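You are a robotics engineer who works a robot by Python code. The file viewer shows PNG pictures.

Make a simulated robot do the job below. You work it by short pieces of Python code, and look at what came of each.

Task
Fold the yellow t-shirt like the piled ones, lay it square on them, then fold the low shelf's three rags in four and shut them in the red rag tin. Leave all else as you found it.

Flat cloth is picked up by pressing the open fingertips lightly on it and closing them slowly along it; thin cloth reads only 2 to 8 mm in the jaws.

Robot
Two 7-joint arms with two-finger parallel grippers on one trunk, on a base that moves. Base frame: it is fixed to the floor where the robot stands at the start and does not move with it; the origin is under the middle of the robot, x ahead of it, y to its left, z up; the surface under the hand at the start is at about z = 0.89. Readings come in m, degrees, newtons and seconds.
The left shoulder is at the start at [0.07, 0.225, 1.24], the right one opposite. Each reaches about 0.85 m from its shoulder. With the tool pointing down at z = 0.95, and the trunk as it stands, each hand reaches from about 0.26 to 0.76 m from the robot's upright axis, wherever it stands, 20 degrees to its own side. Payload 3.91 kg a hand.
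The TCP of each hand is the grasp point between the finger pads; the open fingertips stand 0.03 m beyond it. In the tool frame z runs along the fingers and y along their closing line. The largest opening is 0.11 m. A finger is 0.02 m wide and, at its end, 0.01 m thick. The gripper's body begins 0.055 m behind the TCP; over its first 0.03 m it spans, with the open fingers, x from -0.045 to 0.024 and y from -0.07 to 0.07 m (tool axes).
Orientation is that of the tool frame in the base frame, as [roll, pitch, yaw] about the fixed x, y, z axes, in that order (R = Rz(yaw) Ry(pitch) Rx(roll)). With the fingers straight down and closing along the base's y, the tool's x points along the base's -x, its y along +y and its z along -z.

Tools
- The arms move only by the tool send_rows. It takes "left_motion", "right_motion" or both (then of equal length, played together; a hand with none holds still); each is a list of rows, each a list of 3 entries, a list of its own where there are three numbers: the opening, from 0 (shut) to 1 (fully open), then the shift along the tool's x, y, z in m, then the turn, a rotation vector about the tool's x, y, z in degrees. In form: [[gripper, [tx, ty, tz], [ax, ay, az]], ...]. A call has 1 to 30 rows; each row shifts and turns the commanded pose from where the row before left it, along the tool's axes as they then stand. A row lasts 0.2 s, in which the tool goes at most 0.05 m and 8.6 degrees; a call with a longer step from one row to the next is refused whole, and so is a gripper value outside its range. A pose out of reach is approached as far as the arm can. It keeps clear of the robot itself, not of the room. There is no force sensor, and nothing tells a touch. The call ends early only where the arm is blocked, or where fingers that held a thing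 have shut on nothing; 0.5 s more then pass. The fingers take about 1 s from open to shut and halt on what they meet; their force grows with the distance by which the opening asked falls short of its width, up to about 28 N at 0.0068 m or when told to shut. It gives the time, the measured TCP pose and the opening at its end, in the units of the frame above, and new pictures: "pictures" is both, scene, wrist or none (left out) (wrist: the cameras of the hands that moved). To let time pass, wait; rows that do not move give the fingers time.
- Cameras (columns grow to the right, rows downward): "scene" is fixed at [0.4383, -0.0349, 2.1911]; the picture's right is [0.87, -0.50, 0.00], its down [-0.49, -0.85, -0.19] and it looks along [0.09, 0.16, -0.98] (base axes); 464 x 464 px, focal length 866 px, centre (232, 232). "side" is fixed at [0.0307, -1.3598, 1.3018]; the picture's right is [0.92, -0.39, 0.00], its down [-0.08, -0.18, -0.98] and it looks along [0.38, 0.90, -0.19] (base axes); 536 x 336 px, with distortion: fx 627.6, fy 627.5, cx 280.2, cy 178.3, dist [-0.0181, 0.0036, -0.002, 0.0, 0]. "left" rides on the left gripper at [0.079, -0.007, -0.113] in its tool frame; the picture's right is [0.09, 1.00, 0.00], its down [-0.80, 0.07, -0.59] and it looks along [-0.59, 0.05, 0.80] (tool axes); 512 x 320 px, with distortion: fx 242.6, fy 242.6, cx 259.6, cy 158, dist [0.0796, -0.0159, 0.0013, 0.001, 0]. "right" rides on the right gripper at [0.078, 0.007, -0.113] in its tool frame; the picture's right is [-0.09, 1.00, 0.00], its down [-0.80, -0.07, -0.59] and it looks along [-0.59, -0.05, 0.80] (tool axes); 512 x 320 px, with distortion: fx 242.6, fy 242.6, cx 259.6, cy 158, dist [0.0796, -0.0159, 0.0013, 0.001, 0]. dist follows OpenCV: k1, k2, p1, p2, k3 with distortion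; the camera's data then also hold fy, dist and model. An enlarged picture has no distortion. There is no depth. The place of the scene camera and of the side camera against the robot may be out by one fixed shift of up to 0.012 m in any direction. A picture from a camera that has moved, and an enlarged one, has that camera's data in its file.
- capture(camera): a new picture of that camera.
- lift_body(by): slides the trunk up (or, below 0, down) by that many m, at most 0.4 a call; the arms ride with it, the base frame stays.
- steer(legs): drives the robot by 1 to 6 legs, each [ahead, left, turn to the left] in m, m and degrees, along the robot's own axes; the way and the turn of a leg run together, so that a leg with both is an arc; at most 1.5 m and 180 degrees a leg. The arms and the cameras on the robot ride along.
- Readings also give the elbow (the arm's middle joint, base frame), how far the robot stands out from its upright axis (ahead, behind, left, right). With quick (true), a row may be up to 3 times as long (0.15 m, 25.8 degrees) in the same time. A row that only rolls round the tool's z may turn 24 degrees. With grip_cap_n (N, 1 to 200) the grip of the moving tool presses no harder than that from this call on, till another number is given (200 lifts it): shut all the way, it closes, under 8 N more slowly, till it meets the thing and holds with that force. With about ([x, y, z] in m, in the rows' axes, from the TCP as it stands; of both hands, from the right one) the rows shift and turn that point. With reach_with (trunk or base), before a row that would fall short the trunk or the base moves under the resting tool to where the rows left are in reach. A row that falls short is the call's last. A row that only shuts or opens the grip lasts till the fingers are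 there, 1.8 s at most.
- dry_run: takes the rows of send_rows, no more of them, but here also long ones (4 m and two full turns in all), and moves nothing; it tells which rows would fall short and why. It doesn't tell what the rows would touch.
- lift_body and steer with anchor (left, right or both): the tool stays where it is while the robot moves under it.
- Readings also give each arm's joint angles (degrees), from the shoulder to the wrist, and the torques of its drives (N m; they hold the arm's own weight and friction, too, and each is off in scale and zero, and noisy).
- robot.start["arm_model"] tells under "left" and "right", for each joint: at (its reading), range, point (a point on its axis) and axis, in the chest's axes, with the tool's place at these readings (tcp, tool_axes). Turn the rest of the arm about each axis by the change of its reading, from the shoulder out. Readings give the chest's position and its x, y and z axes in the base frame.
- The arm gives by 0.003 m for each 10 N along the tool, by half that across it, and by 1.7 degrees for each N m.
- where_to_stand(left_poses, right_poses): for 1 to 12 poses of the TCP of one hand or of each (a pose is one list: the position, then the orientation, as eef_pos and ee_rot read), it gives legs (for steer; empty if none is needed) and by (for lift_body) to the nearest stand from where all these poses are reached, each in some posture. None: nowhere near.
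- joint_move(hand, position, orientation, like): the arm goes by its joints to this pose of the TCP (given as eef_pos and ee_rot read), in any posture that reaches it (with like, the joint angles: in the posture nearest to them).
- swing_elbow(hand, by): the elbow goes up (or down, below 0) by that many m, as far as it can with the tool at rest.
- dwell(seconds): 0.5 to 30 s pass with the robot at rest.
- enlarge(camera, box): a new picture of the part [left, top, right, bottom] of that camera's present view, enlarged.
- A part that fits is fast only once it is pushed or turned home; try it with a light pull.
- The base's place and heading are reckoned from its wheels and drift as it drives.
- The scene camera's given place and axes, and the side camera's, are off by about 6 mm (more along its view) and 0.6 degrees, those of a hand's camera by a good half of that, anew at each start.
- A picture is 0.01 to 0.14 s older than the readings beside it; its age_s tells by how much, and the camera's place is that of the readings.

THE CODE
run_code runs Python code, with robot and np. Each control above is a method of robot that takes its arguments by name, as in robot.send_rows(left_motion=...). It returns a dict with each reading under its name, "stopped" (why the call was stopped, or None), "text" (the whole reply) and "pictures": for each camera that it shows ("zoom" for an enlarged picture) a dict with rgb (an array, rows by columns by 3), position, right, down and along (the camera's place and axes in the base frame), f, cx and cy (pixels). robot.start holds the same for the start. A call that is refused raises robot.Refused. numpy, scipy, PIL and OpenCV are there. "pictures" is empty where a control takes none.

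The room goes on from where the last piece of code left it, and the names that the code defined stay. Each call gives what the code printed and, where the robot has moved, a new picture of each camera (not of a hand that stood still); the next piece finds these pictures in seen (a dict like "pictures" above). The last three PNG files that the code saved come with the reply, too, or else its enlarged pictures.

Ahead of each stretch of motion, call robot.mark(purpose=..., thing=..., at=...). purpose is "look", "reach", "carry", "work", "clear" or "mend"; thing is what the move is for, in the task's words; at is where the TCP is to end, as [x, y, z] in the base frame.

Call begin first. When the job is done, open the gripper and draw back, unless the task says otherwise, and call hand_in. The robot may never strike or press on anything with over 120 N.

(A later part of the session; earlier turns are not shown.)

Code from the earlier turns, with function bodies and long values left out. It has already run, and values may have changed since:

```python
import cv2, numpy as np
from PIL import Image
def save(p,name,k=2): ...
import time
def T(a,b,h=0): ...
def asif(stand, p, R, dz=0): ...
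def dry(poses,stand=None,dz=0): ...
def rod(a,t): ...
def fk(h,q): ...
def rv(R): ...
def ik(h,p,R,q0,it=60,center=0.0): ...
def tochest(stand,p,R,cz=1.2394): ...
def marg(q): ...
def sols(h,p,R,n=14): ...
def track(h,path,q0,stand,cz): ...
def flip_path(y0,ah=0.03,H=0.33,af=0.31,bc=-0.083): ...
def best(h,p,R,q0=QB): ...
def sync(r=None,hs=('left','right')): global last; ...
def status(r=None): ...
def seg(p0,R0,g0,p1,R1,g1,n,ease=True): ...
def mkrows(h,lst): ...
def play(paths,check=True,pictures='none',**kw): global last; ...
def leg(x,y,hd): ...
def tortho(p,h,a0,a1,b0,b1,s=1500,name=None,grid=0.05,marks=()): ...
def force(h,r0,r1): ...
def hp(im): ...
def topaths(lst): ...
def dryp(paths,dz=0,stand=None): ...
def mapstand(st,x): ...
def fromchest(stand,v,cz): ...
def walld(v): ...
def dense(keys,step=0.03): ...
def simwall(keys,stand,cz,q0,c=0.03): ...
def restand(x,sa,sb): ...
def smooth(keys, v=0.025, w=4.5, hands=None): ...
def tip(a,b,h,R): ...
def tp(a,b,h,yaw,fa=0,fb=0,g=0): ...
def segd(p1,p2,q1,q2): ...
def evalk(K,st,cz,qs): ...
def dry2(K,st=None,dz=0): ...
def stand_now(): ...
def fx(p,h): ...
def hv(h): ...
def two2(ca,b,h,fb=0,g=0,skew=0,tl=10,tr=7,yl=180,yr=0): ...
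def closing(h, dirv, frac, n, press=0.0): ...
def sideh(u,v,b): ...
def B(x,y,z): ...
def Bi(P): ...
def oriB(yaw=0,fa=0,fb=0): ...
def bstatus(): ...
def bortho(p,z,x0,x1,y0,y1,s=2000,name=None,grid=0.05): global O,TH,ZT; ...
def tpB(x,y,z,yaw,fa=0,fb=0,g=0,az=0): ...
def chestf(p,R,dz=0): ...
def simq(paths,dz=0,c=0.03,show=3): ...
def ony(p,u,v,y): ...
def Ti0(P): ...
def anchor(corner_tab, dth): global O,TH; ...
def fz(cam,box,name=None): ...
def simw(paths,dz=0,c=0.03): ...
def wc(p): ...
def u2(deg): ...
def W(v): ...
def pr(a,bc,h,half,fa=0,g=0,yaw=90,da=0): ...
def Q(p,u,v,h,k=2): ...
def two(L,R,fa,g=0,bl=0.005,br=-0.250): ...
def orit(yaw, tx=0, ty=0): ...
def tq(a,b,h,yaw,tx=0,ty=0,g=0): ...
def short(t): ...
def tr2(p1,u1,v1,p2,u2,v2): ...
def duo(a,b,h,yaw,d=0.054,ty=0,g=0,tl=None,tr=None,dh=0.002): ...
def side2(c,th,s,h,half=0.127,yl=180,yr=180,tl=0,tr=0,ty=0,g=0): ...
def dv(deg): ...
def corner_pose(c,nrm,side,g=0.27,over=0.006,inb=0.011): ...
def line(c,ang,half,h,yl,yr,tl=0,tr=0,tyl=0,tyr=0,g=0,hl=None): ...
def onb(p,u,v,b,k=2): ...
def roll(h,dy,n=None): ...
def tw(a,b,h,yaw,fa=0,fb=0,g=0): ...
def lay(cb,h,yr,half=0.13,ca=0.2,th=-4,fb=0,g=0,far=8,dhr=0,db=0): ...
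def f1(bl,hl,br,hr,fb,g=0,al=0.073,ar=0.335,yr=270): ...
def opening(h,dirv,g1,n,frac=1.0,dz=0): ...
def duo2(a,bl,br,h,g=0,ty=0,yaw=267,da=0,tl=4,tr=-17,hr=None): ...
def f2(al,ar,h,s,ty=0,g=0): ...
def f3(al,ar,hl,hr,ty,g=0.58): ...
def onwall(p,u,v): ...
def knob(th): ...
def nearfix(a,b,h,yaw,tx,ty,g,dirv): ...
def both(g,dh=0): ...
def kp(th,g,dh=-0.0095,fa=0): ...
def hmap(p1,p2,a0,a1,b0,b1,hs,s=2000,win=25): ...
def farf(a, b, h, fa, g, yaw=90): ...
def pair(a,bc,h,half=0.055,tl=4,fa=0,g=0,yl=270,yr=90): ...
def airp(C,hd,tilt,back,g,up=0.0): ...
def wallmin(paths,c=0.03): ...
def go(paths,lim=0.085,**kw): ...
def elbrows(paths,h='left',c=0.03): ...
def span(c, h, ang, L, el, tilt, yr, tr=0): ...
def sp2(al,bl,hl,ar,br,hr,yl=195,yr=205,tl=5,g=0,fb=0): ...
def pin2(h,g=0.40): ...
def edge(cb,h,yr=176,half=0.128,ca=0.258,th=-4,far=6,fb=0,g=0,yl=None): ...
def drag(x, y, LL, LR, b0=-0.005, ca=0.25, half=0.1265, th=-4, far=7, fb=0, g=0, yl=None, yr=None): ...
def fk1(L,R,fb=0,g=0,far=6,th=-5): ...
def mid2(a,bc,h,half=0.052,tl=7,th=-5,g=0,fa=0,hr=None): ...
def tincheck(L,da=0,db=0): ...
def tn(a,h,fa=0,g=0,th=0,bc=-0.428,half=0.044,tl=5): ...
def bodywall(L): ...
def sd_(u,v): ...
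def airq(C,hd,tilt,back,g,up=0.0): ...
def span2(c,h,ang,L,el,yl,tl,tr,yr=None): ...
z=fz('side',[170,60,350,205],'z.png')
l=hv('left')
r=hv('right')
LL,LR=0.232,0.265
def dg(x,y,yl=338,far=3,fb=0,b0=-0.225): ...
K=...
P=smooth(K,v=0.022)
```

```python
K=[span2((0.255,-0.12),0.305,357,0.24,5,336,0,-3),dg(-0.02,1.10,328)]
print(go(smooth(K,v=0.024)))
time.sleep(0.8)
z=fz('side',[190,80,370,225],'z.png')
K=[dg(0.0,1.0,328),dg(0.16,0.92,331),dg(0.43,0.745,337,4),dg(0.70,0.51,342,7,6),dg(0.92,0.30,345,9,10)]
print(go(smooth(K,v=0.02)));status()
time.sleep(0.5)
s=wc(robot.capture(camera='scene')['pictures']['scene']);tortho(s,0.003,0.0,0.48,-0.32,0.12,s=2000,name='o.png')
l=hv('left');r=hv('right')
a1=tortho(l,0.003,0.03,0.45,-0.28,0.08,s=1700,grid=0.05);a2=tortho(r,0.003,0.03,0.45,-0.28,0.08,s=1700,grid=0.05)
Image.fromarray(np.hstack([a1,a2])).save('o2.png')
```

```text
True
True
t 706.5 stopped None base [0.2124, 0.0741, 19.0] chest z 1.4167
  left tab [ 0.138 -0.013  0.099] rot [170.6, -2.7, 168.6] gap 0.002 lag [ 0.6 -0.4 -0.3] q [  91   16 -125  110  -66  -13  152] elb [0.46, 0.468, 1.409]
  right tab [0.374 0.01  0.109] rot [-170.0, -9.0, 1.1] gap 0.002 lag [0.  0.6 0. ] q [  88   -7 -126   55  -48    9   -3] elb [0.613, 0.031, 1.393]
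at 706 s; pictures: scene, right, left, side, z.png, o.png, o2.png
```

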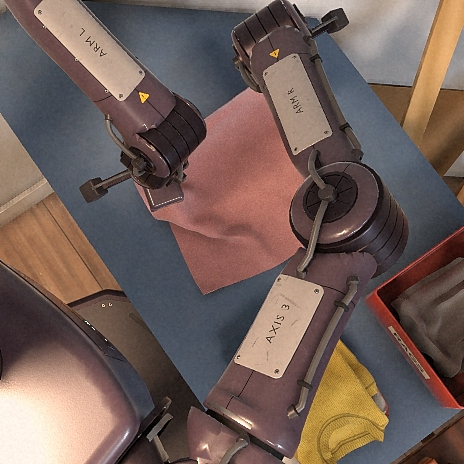

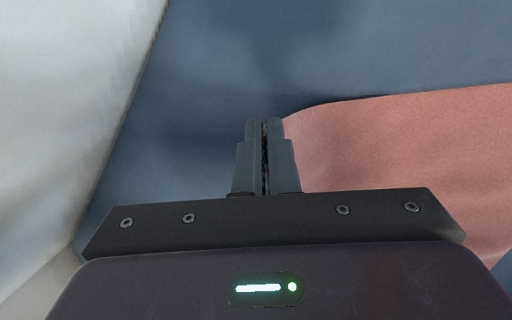

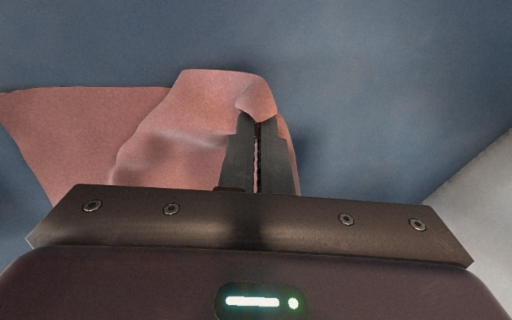

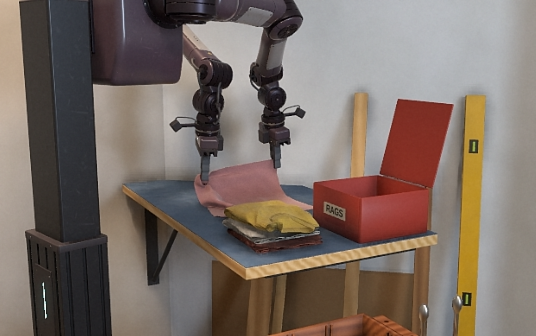

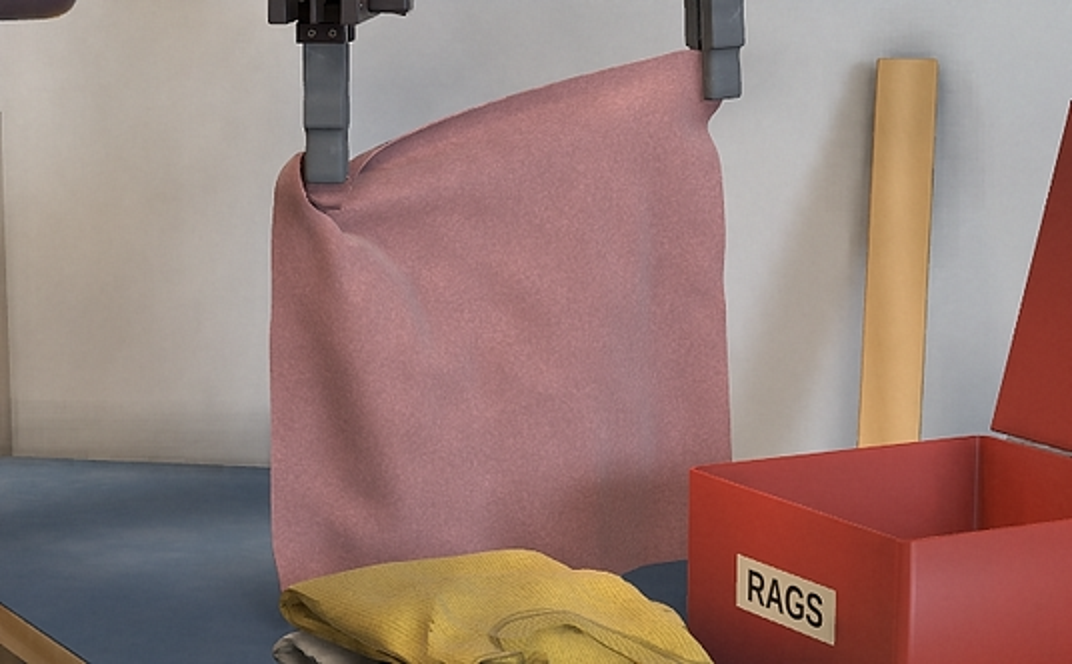

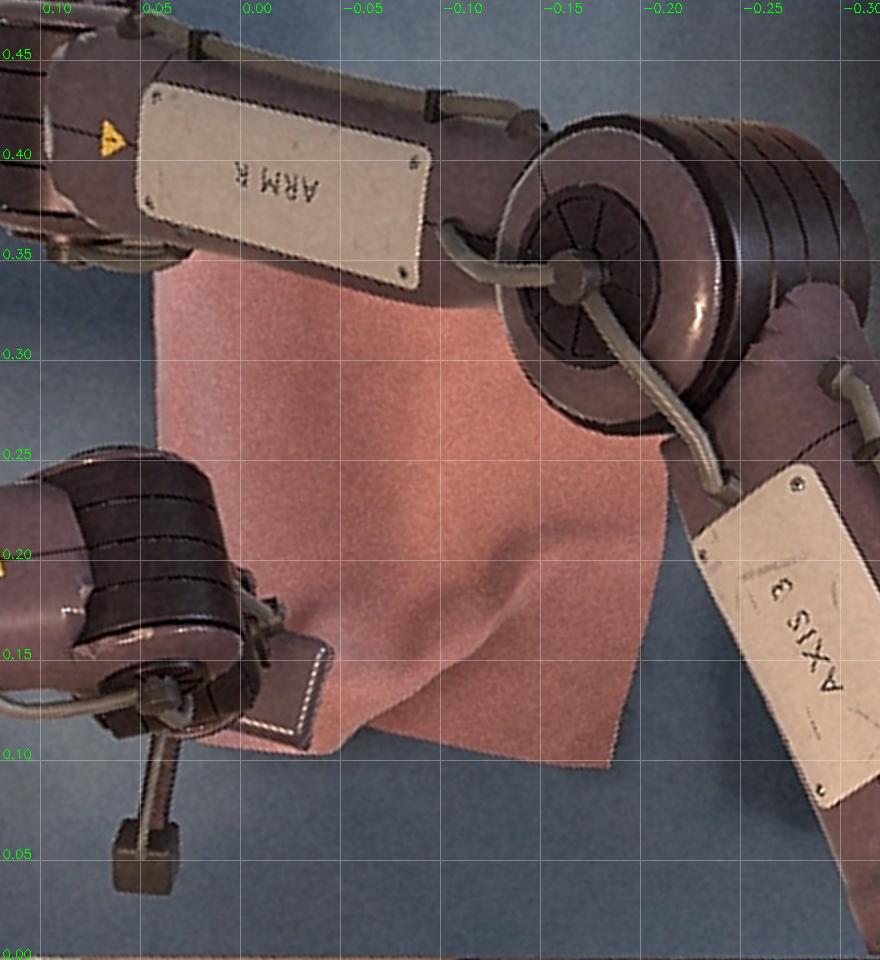

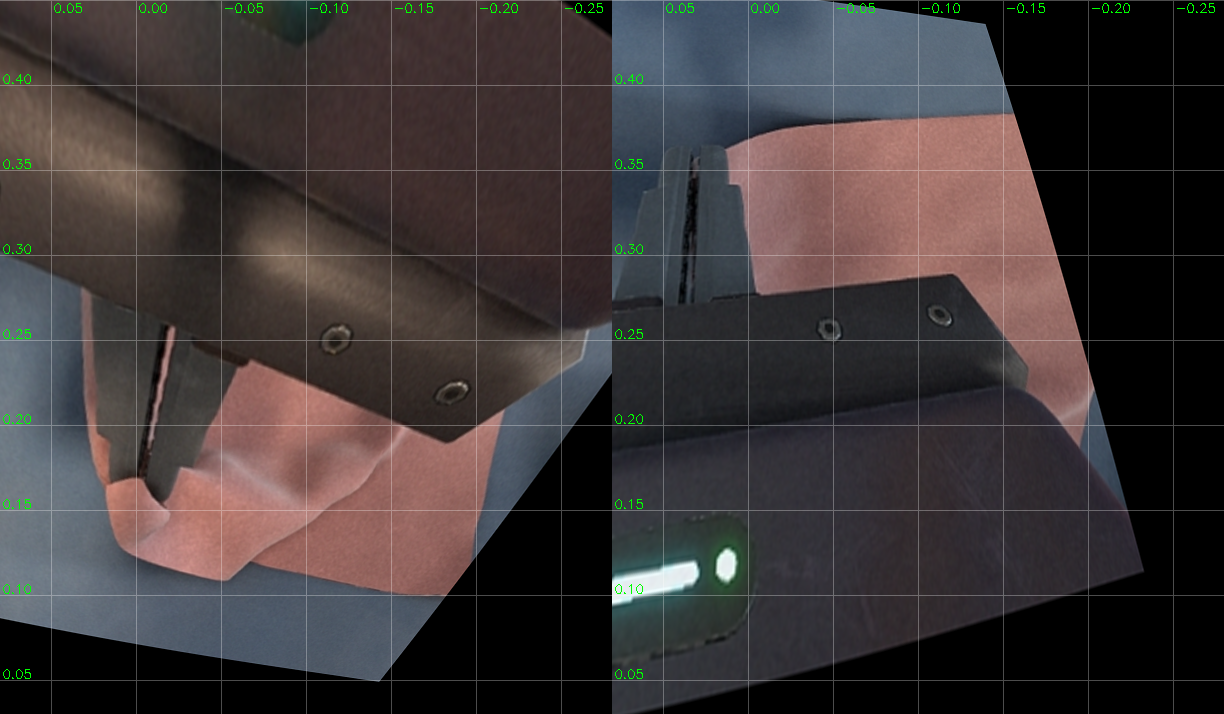

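```python
K=[{'left':tp(0.128,0.05,0.095,295,0,8),'right':tp(0.378,0.025,0.08,178,9,10)}]
print(short(dry2(K)))
P=smooth(K,v=0.016,w=6);print(elbrows(P))
print(go(P));status()
time.sleep(0.5)
s=wc(robot.capture(camera='scene')['pictures']['scene']);tortho(s,0.003,0.0,0.48,-0.32,0.12,s=2000,name='o.png')
z=fz('side',[170,140,310,227],'z.png')
l=hv('left');save(l,'l.png')
```

```text
every row is in reach
[0.183, 0.181, 0.179, 0.177, 0.175, 0.17, 0.164, 0.158, 0.153, 0.149]
True
t 708.8 stopped None base [0.2124, 0.0741, 19.0] chest z 1.4166
  left tab [0.129 0.046 0.124] rot [176.7, -7.1, 118.5] gap 0.002 lag [ 0.5  0.1 -0.6] q [  97   30 -128  118  -64  -13   94] elb [0.414, 0.526, 1.436]
  right tab [0.372 0.02  0.109] rot [-170.0, -9.0, 1.1] gap 0.002 lag [-0.8  0.3 -0.3] q [  86   -9 -124   52  -49    9   -4] elb [0.608, 0.038, 1.386]
at 709 s; pictures: scene, right, left, side, o.png, z.png, l.png
```

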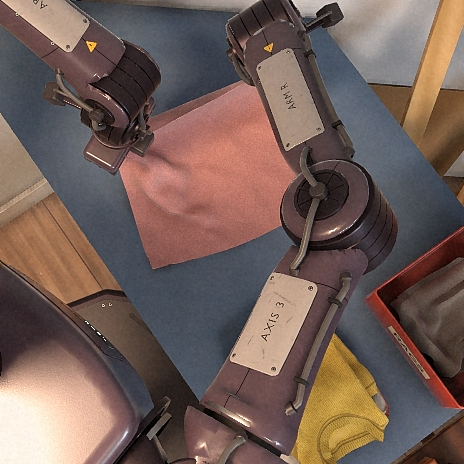

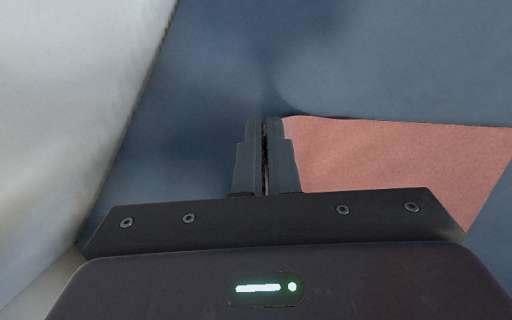

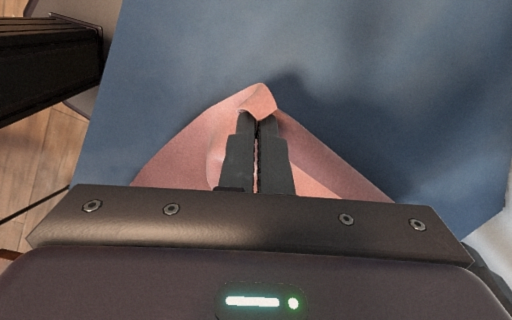

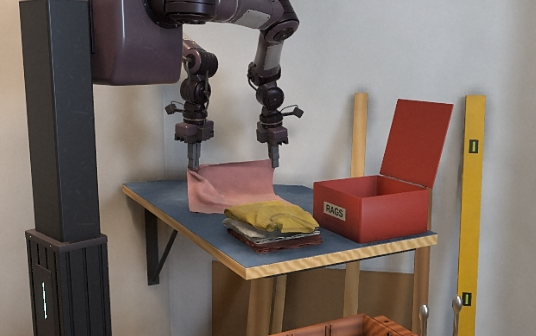

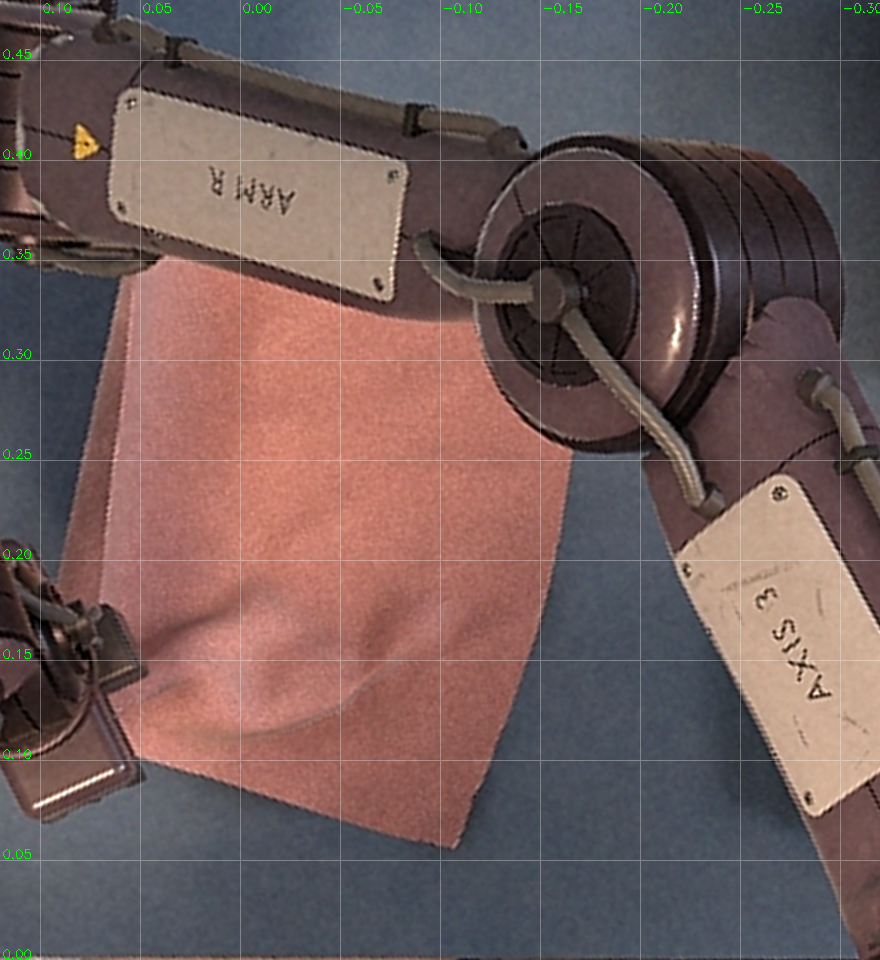

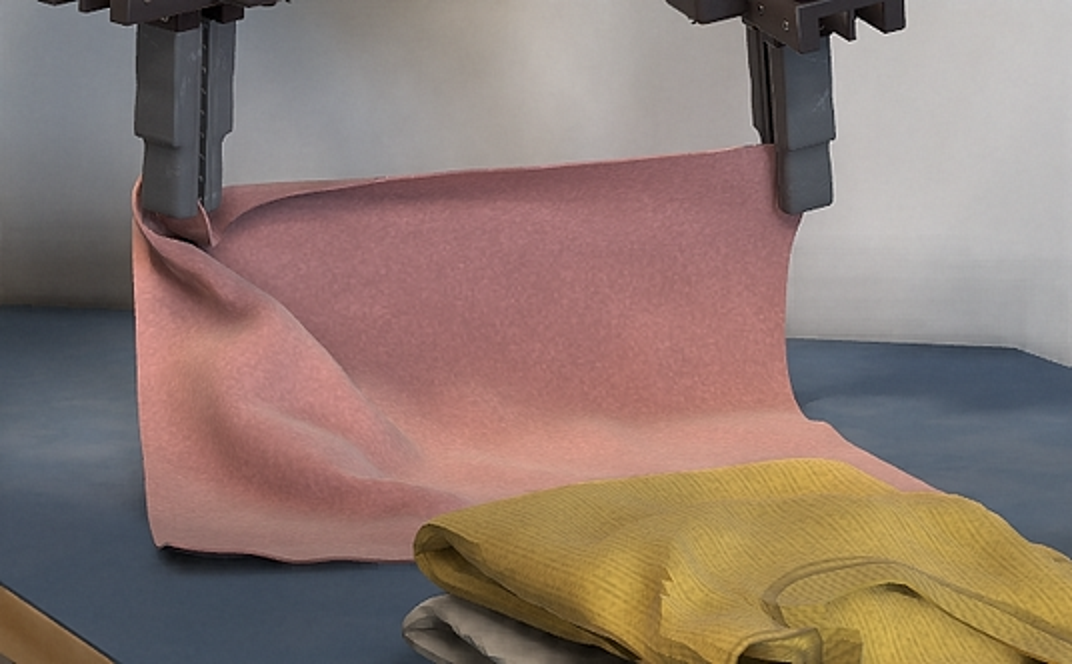

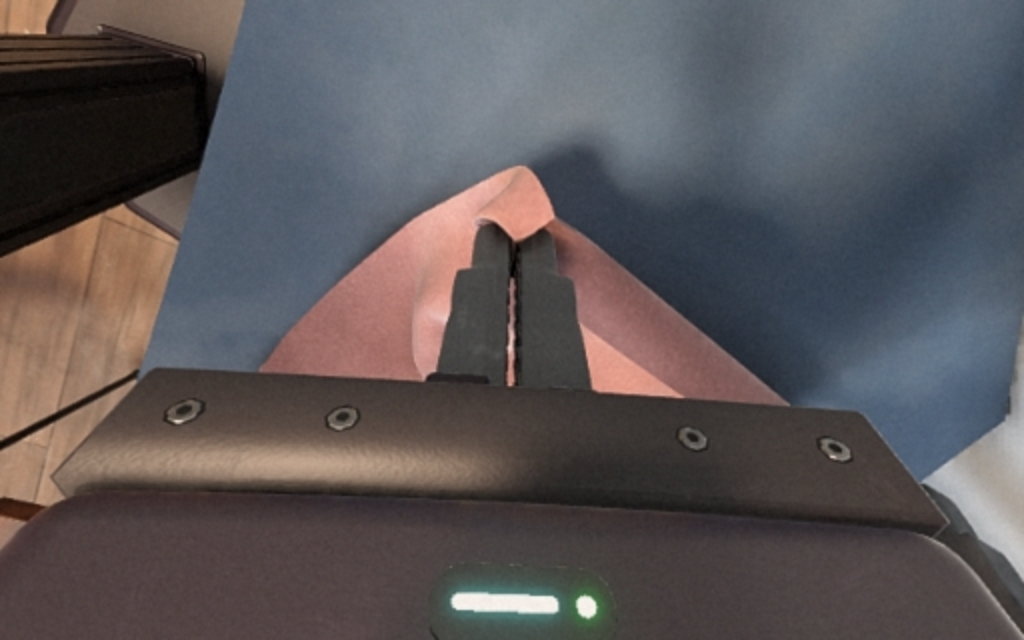

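```python
status()
ps=wc(robot.capture(camera='scene')['pictures']['scene'])
pz=fz('scene',[20,150,300,430])
pr=hv('right');pl=hv('left')
save(pz,'a.png',1);save(pr,'b.png');save(pl,'c.png')
print(pz['rgb'].shape)
```

```text
t 708.8 stopped None base [0.2124, 0.0741, 19.0] chest z 1.4166
  left tab [0.129 0.046 0.124] rot [176.7, -7.1, 118.5] gap 0.002 lag [ 0.5  0.1 -0.6] q [  97   30 -128  118  -64  -13   94] elb [0.414, 0.526, 1.436]
  right tab [0.372 0.02  0.109] rot [-170.0, -9.0, 1.1] gap 0.002 lag [-0.8  0.3 -0.3] q [  86   -9 -124   52  -49    9   -4] elb [0.608, 0.038, 1.386]
(464, 464, 3)
at 709 s; pictures: a.png, b.png, c.png
```

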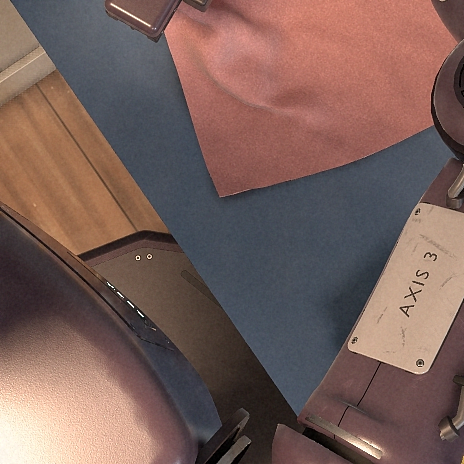

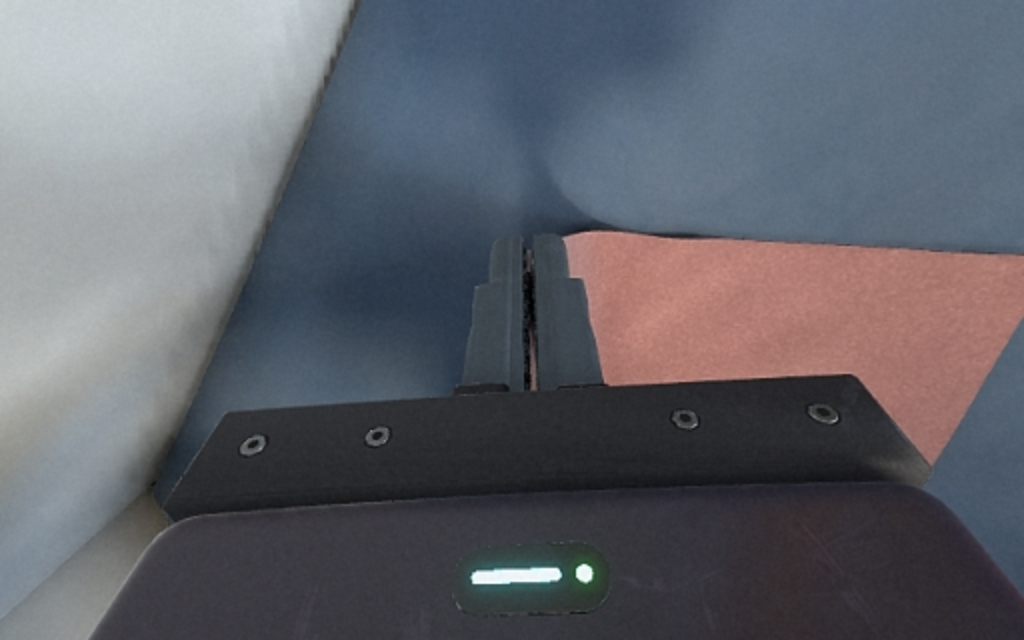

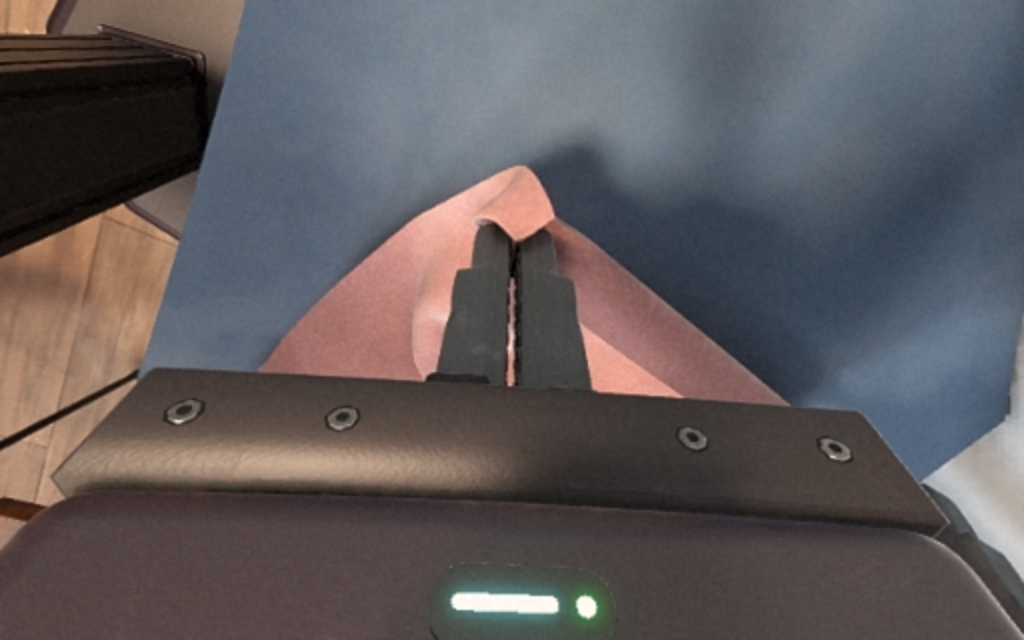

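```python
pz=fz('scene',[60,40,340,320])
tortho(pz,0.002,-0.03,0.48,-0.3,0.2,1500,'a.png')
tortho(pr,0.002,0.1,0.48,-0.3,0.2,1500,'b.png')
pd=fz('side',[250,120,430,300]);save(pd,'c.png',2)
print(Q(pr,1020,255,0.002),Q(pr,930,470,0.002),Q(pr,1024,318,0.002),Q(pr,700,237,0.002))
```

```text
[ 0.346 -0.157  0.002] [ 0.231 -0.155  0.002] [ 0.318 -0.167  0.002] [ 0.359 -0.039  0.002]
at 709 s; pictures: a.png, b.png, c.png
```

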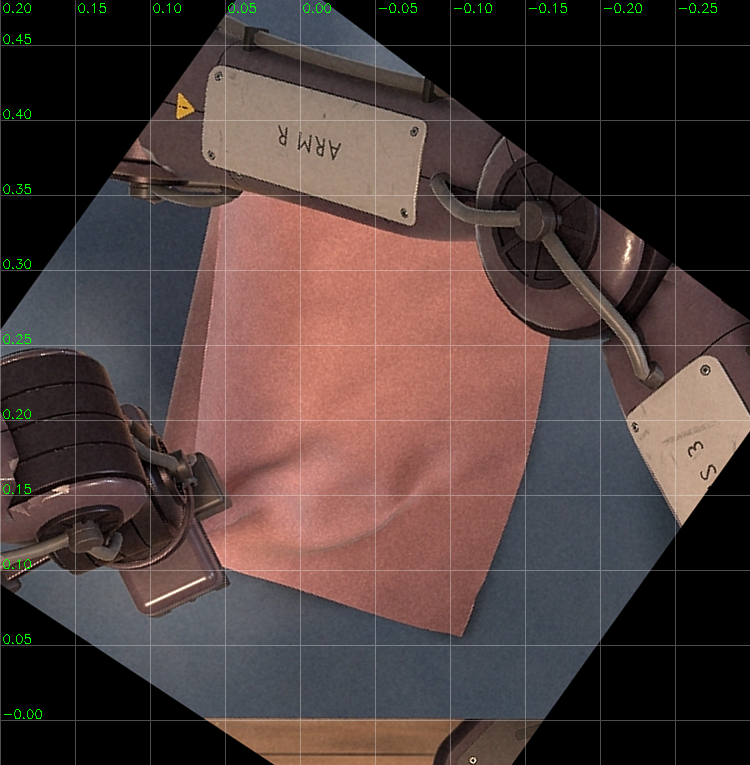

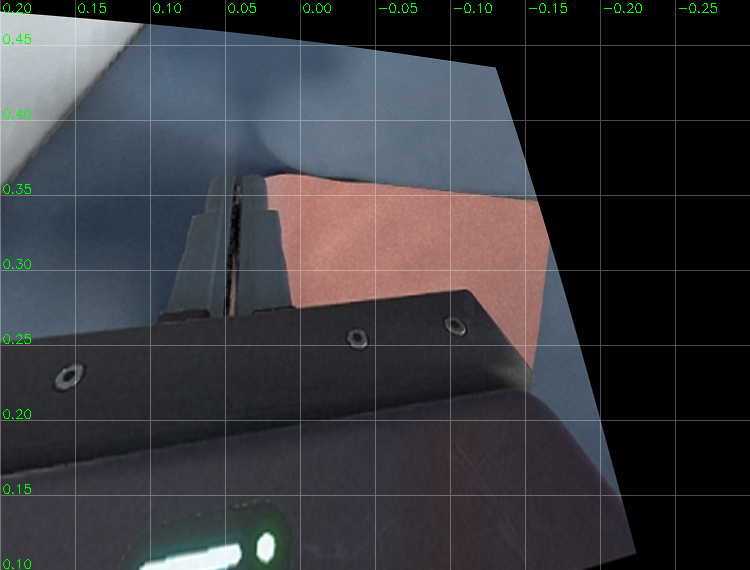

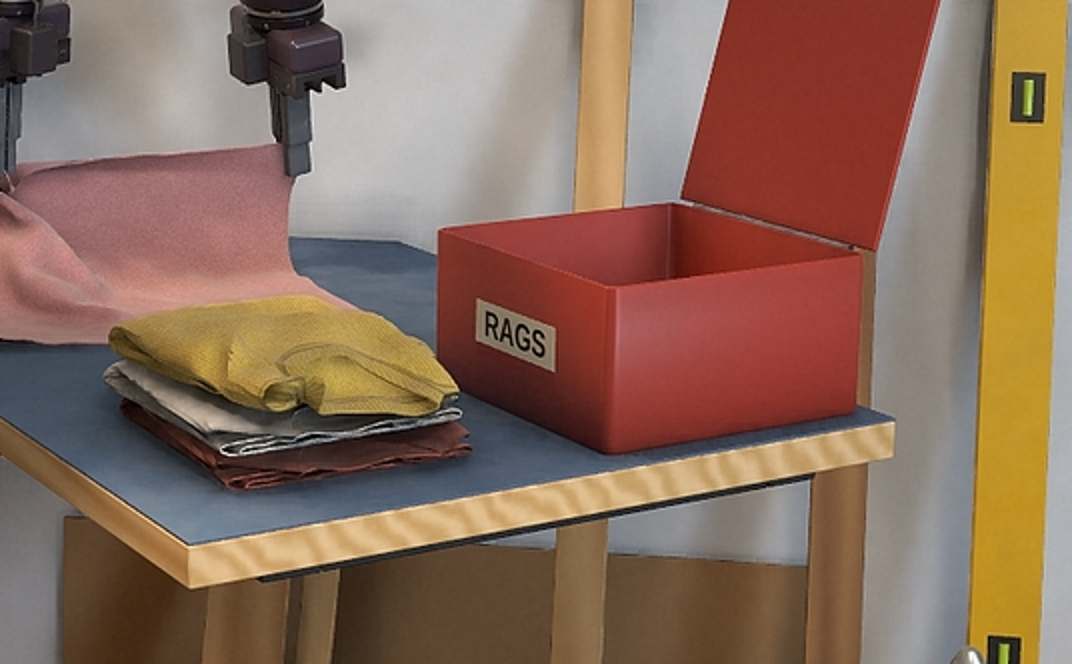

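```python
def pk(L,R,yl,fbl,yr,fbr,far=6,gl=0,gr=0,fal=0):return {'left':tp(L[0],L[1],L[2],yl,fal,fbl,gl),'right':tp(R[0],R[1],R[2],yr,far,fbr,gr)}
K=[pk((0.117,0.005,0.106),(0.369,-0.025,0.098),285,10,175,16,8),
   pk((0.102,-0.045,0.09),(0.356,-0.082,0.082),272,14,172,24,7),
   pk((0.092,-0.080,0.058),(0.346,-0.122,0.052),262,17,170,30,6)]
K2=[pk((0.086,-0.100,0.022),(0.340,-0.146,0.02),258,18,170,34,6)]
print(short(dry2(K+K2)))
P=smooth(K+K2,0.018,4);print(wallmin(P),len(P['left']))
```

```text
every row is in reach
[np.float64(0.14634945142395792), np.float64(0.14365396587020168)] 14
(paths, dz=0, c=0.03)
at 709 s; pictures: scene, side
```

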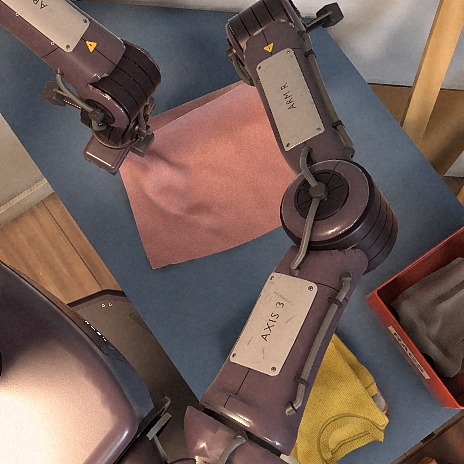

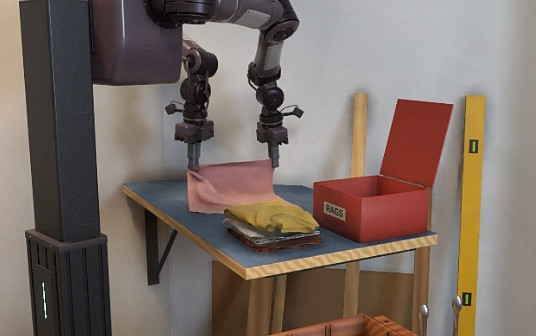

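```python
robot.mark(purpose='work',thing='pink rag (first fold)',at=list(K2[0]['right'][0]))
ok=go(smooth(K,0.018,4));status()
pr=hv('right');pl=hv('left');pz=fz('scene',[60,40,340,320])
tortho(pz,0.002,-0.03,0.48,-0.3,0.2,1500,'a.png');save(pr,'b.png');save(pl,'c.png')
```

```text
t 712.7 stopped None base [0.2124, 0.0741, 19.0] chest z 1.4189
  left tab [ 0.093 -0.088  0.087] rot [-177.6, -16.7, 85.0] gap 0.002 lag [1.1 0.5 0. ] q [  87   -6 -126  106  -73  -11   89] elb [0.499, 0.364, 1.39]
  right tab [ 0.343 -0.137  0.078] rot [-149.8, -1.0, -5.4] gap 0.002 lag [-0.4  0.1  0.6] q [  82   35 -123   90  -23   -1  -13] elb [0.641, -0.181, 1.373]
at 713 s; pictures: scene, right, left, side, a.png, b.png, c.png
```

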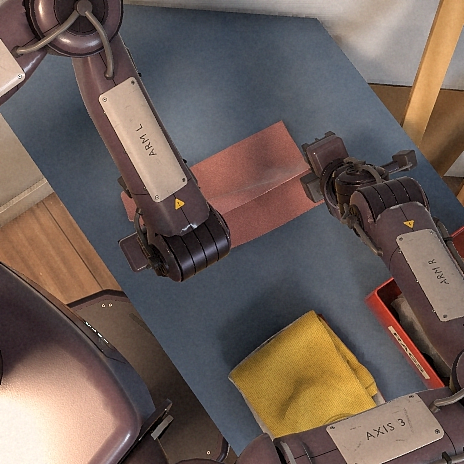

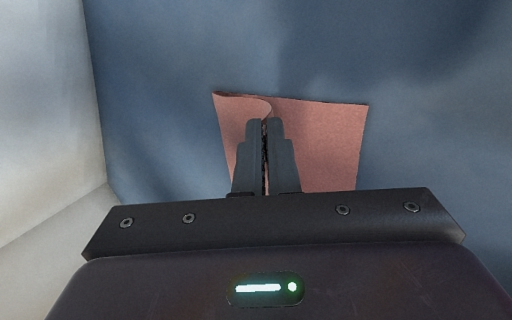

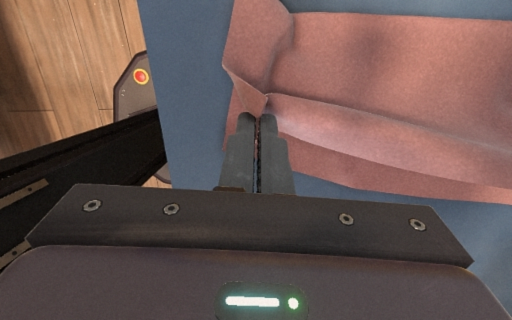

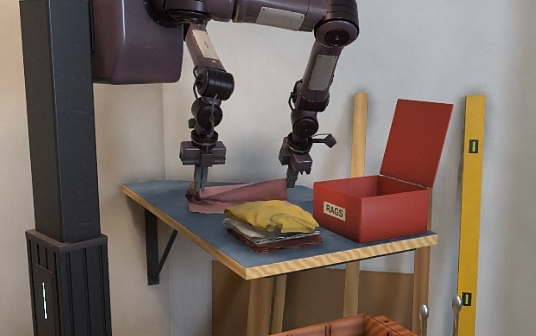

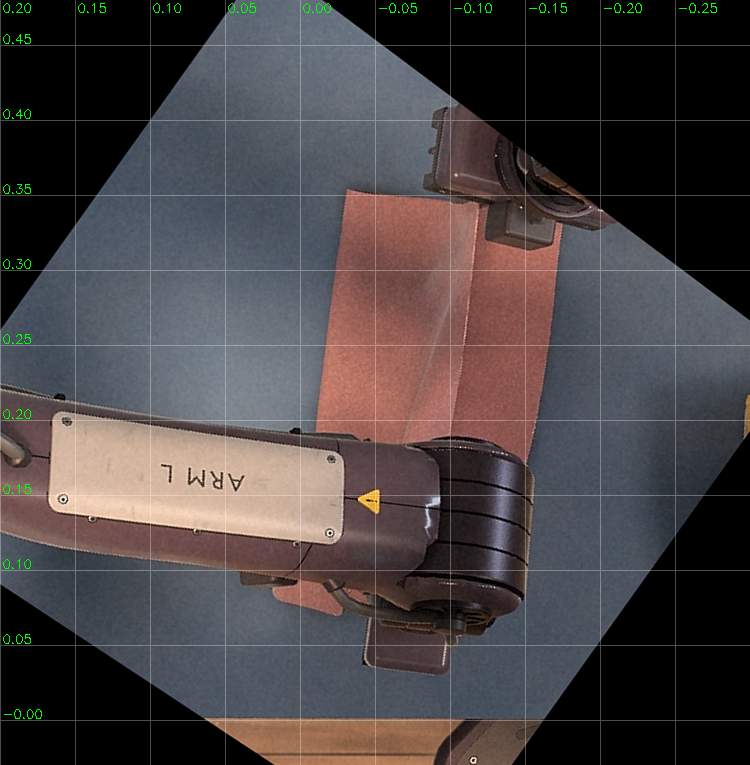

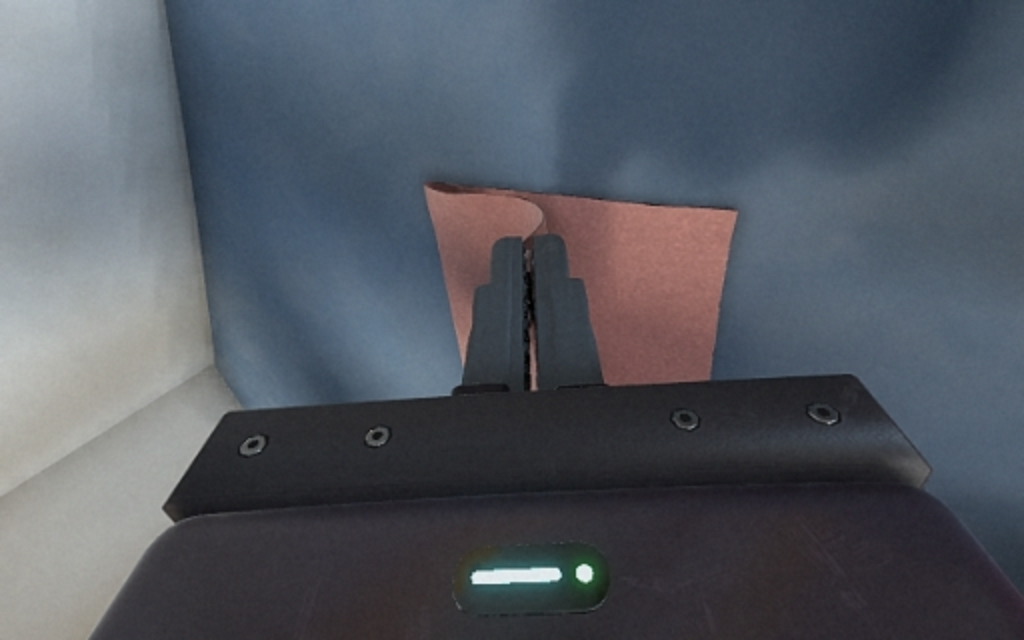

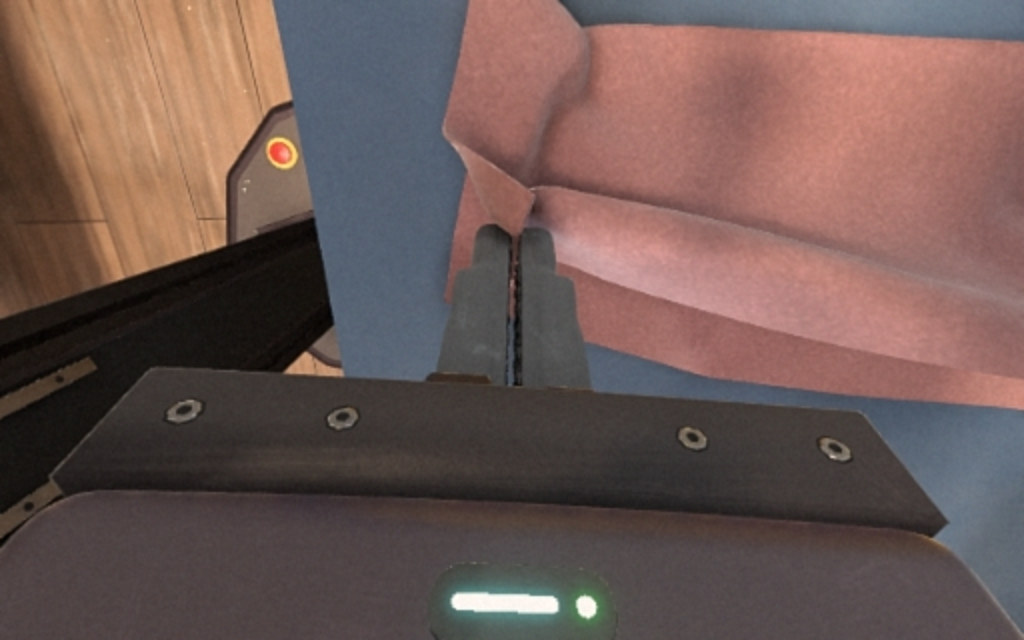

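```python
print('far corner',Q(pr,737,211,0.002),'far fold',Q(pr,426,185,0.004))
print('near corner',Q(pl,446,300,0.002),'near edge',Q(pl,468,170,0.002),'free edge',Q(pl,590,345,0.002),Q(pl,700,373,0.002),Q(pl,1020,408,0.002))
print('fold',Q(pl,585,27,0.004),Q(pl,1020,42,0.004),'bulge',Q(pl,443,130,0.03),Q(pl,468,0,0.015),Q(pl,555,0,0.015))
tortho(pl,0.004,0.0,0.3,-0.2,0.1,2200,'a.png')
pd=fz('side',[170,160,270,230]);save(pd,'b.png',2)
```

```text
far corner [ 0.343 -0.176  0.002] far fold [ 0.358 -0.039  0.004]
near corner [ 0.057 -0.113  0.002] near edge [ 0.072 -0.056  0.002] free edge [ 0.124 -0.138  0.002] [ 0.177 -0.155  0.002] [ 0.322 -0.177  0.002]
fold [ 0.121 -0.007  0.004] [ 0.277 -0.023  0.004] bulge [ 0.068 -0.04   0.03 ] [0.079 0.001 0.015] [ 0.109 -0.     0.015]
at 713 s; pictures: a.png, b.png
```

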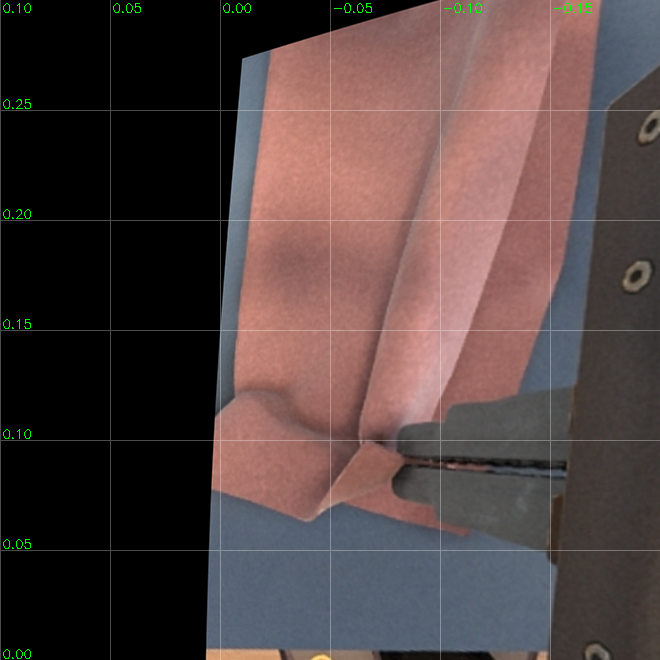

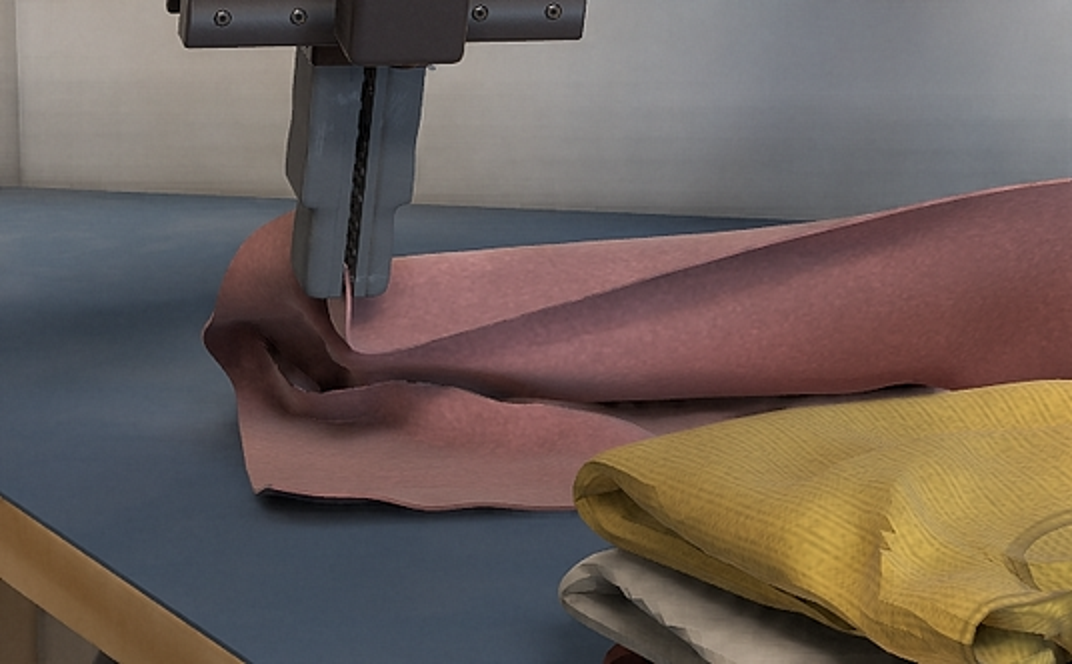

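```python
K2=[pk((0.085,-0.108,0.04),(0.341,-0.141,0.034),260,17,171,33,6,fal=6),
    pk((0.080,-0.120,0.022),(0.339,-0.147,0.02),260,16,172,35,6,fal=12)]
print(short(dry2(K2)))
robot.mark(purpose='work',thing='pink rag (first fold)',at=list(K2[-1]['right'][0]))
ok=go(smooth(K2,0.012,4));status()
pr=hv('right');pl=hv('left');pd=fz('side',[170,160,270,230]);save(pd,'a.png',2);save(pr,'b.png');save(pl,'c.png')
```

```text
every row is in reach
t 715.0 stopped None base [0.2124, 0.0741, 19.0] chest z 1.417
  left tab [ 0.075 -0.128  0.05 ] rot [170.6, -17.7, 86.6] gap 0.002 lag [ 0.6  0.6 -0. ] q [  79  -16 -131  102  -75  -25  100] elb [0.497, 0.308, 1.349]
  right tab [ 0.337 -0.164  0.045] rot [-144.9, -1.3, -3.4] gap 0.002 lag [ 0.7 -0.   0.6] q [  76   40 -123   88  -14    2  -22] elb [0.628, -0.207, 1.347]
at 715 s; pictures: scene, right, left, side, a.png, b.png, c.png
```

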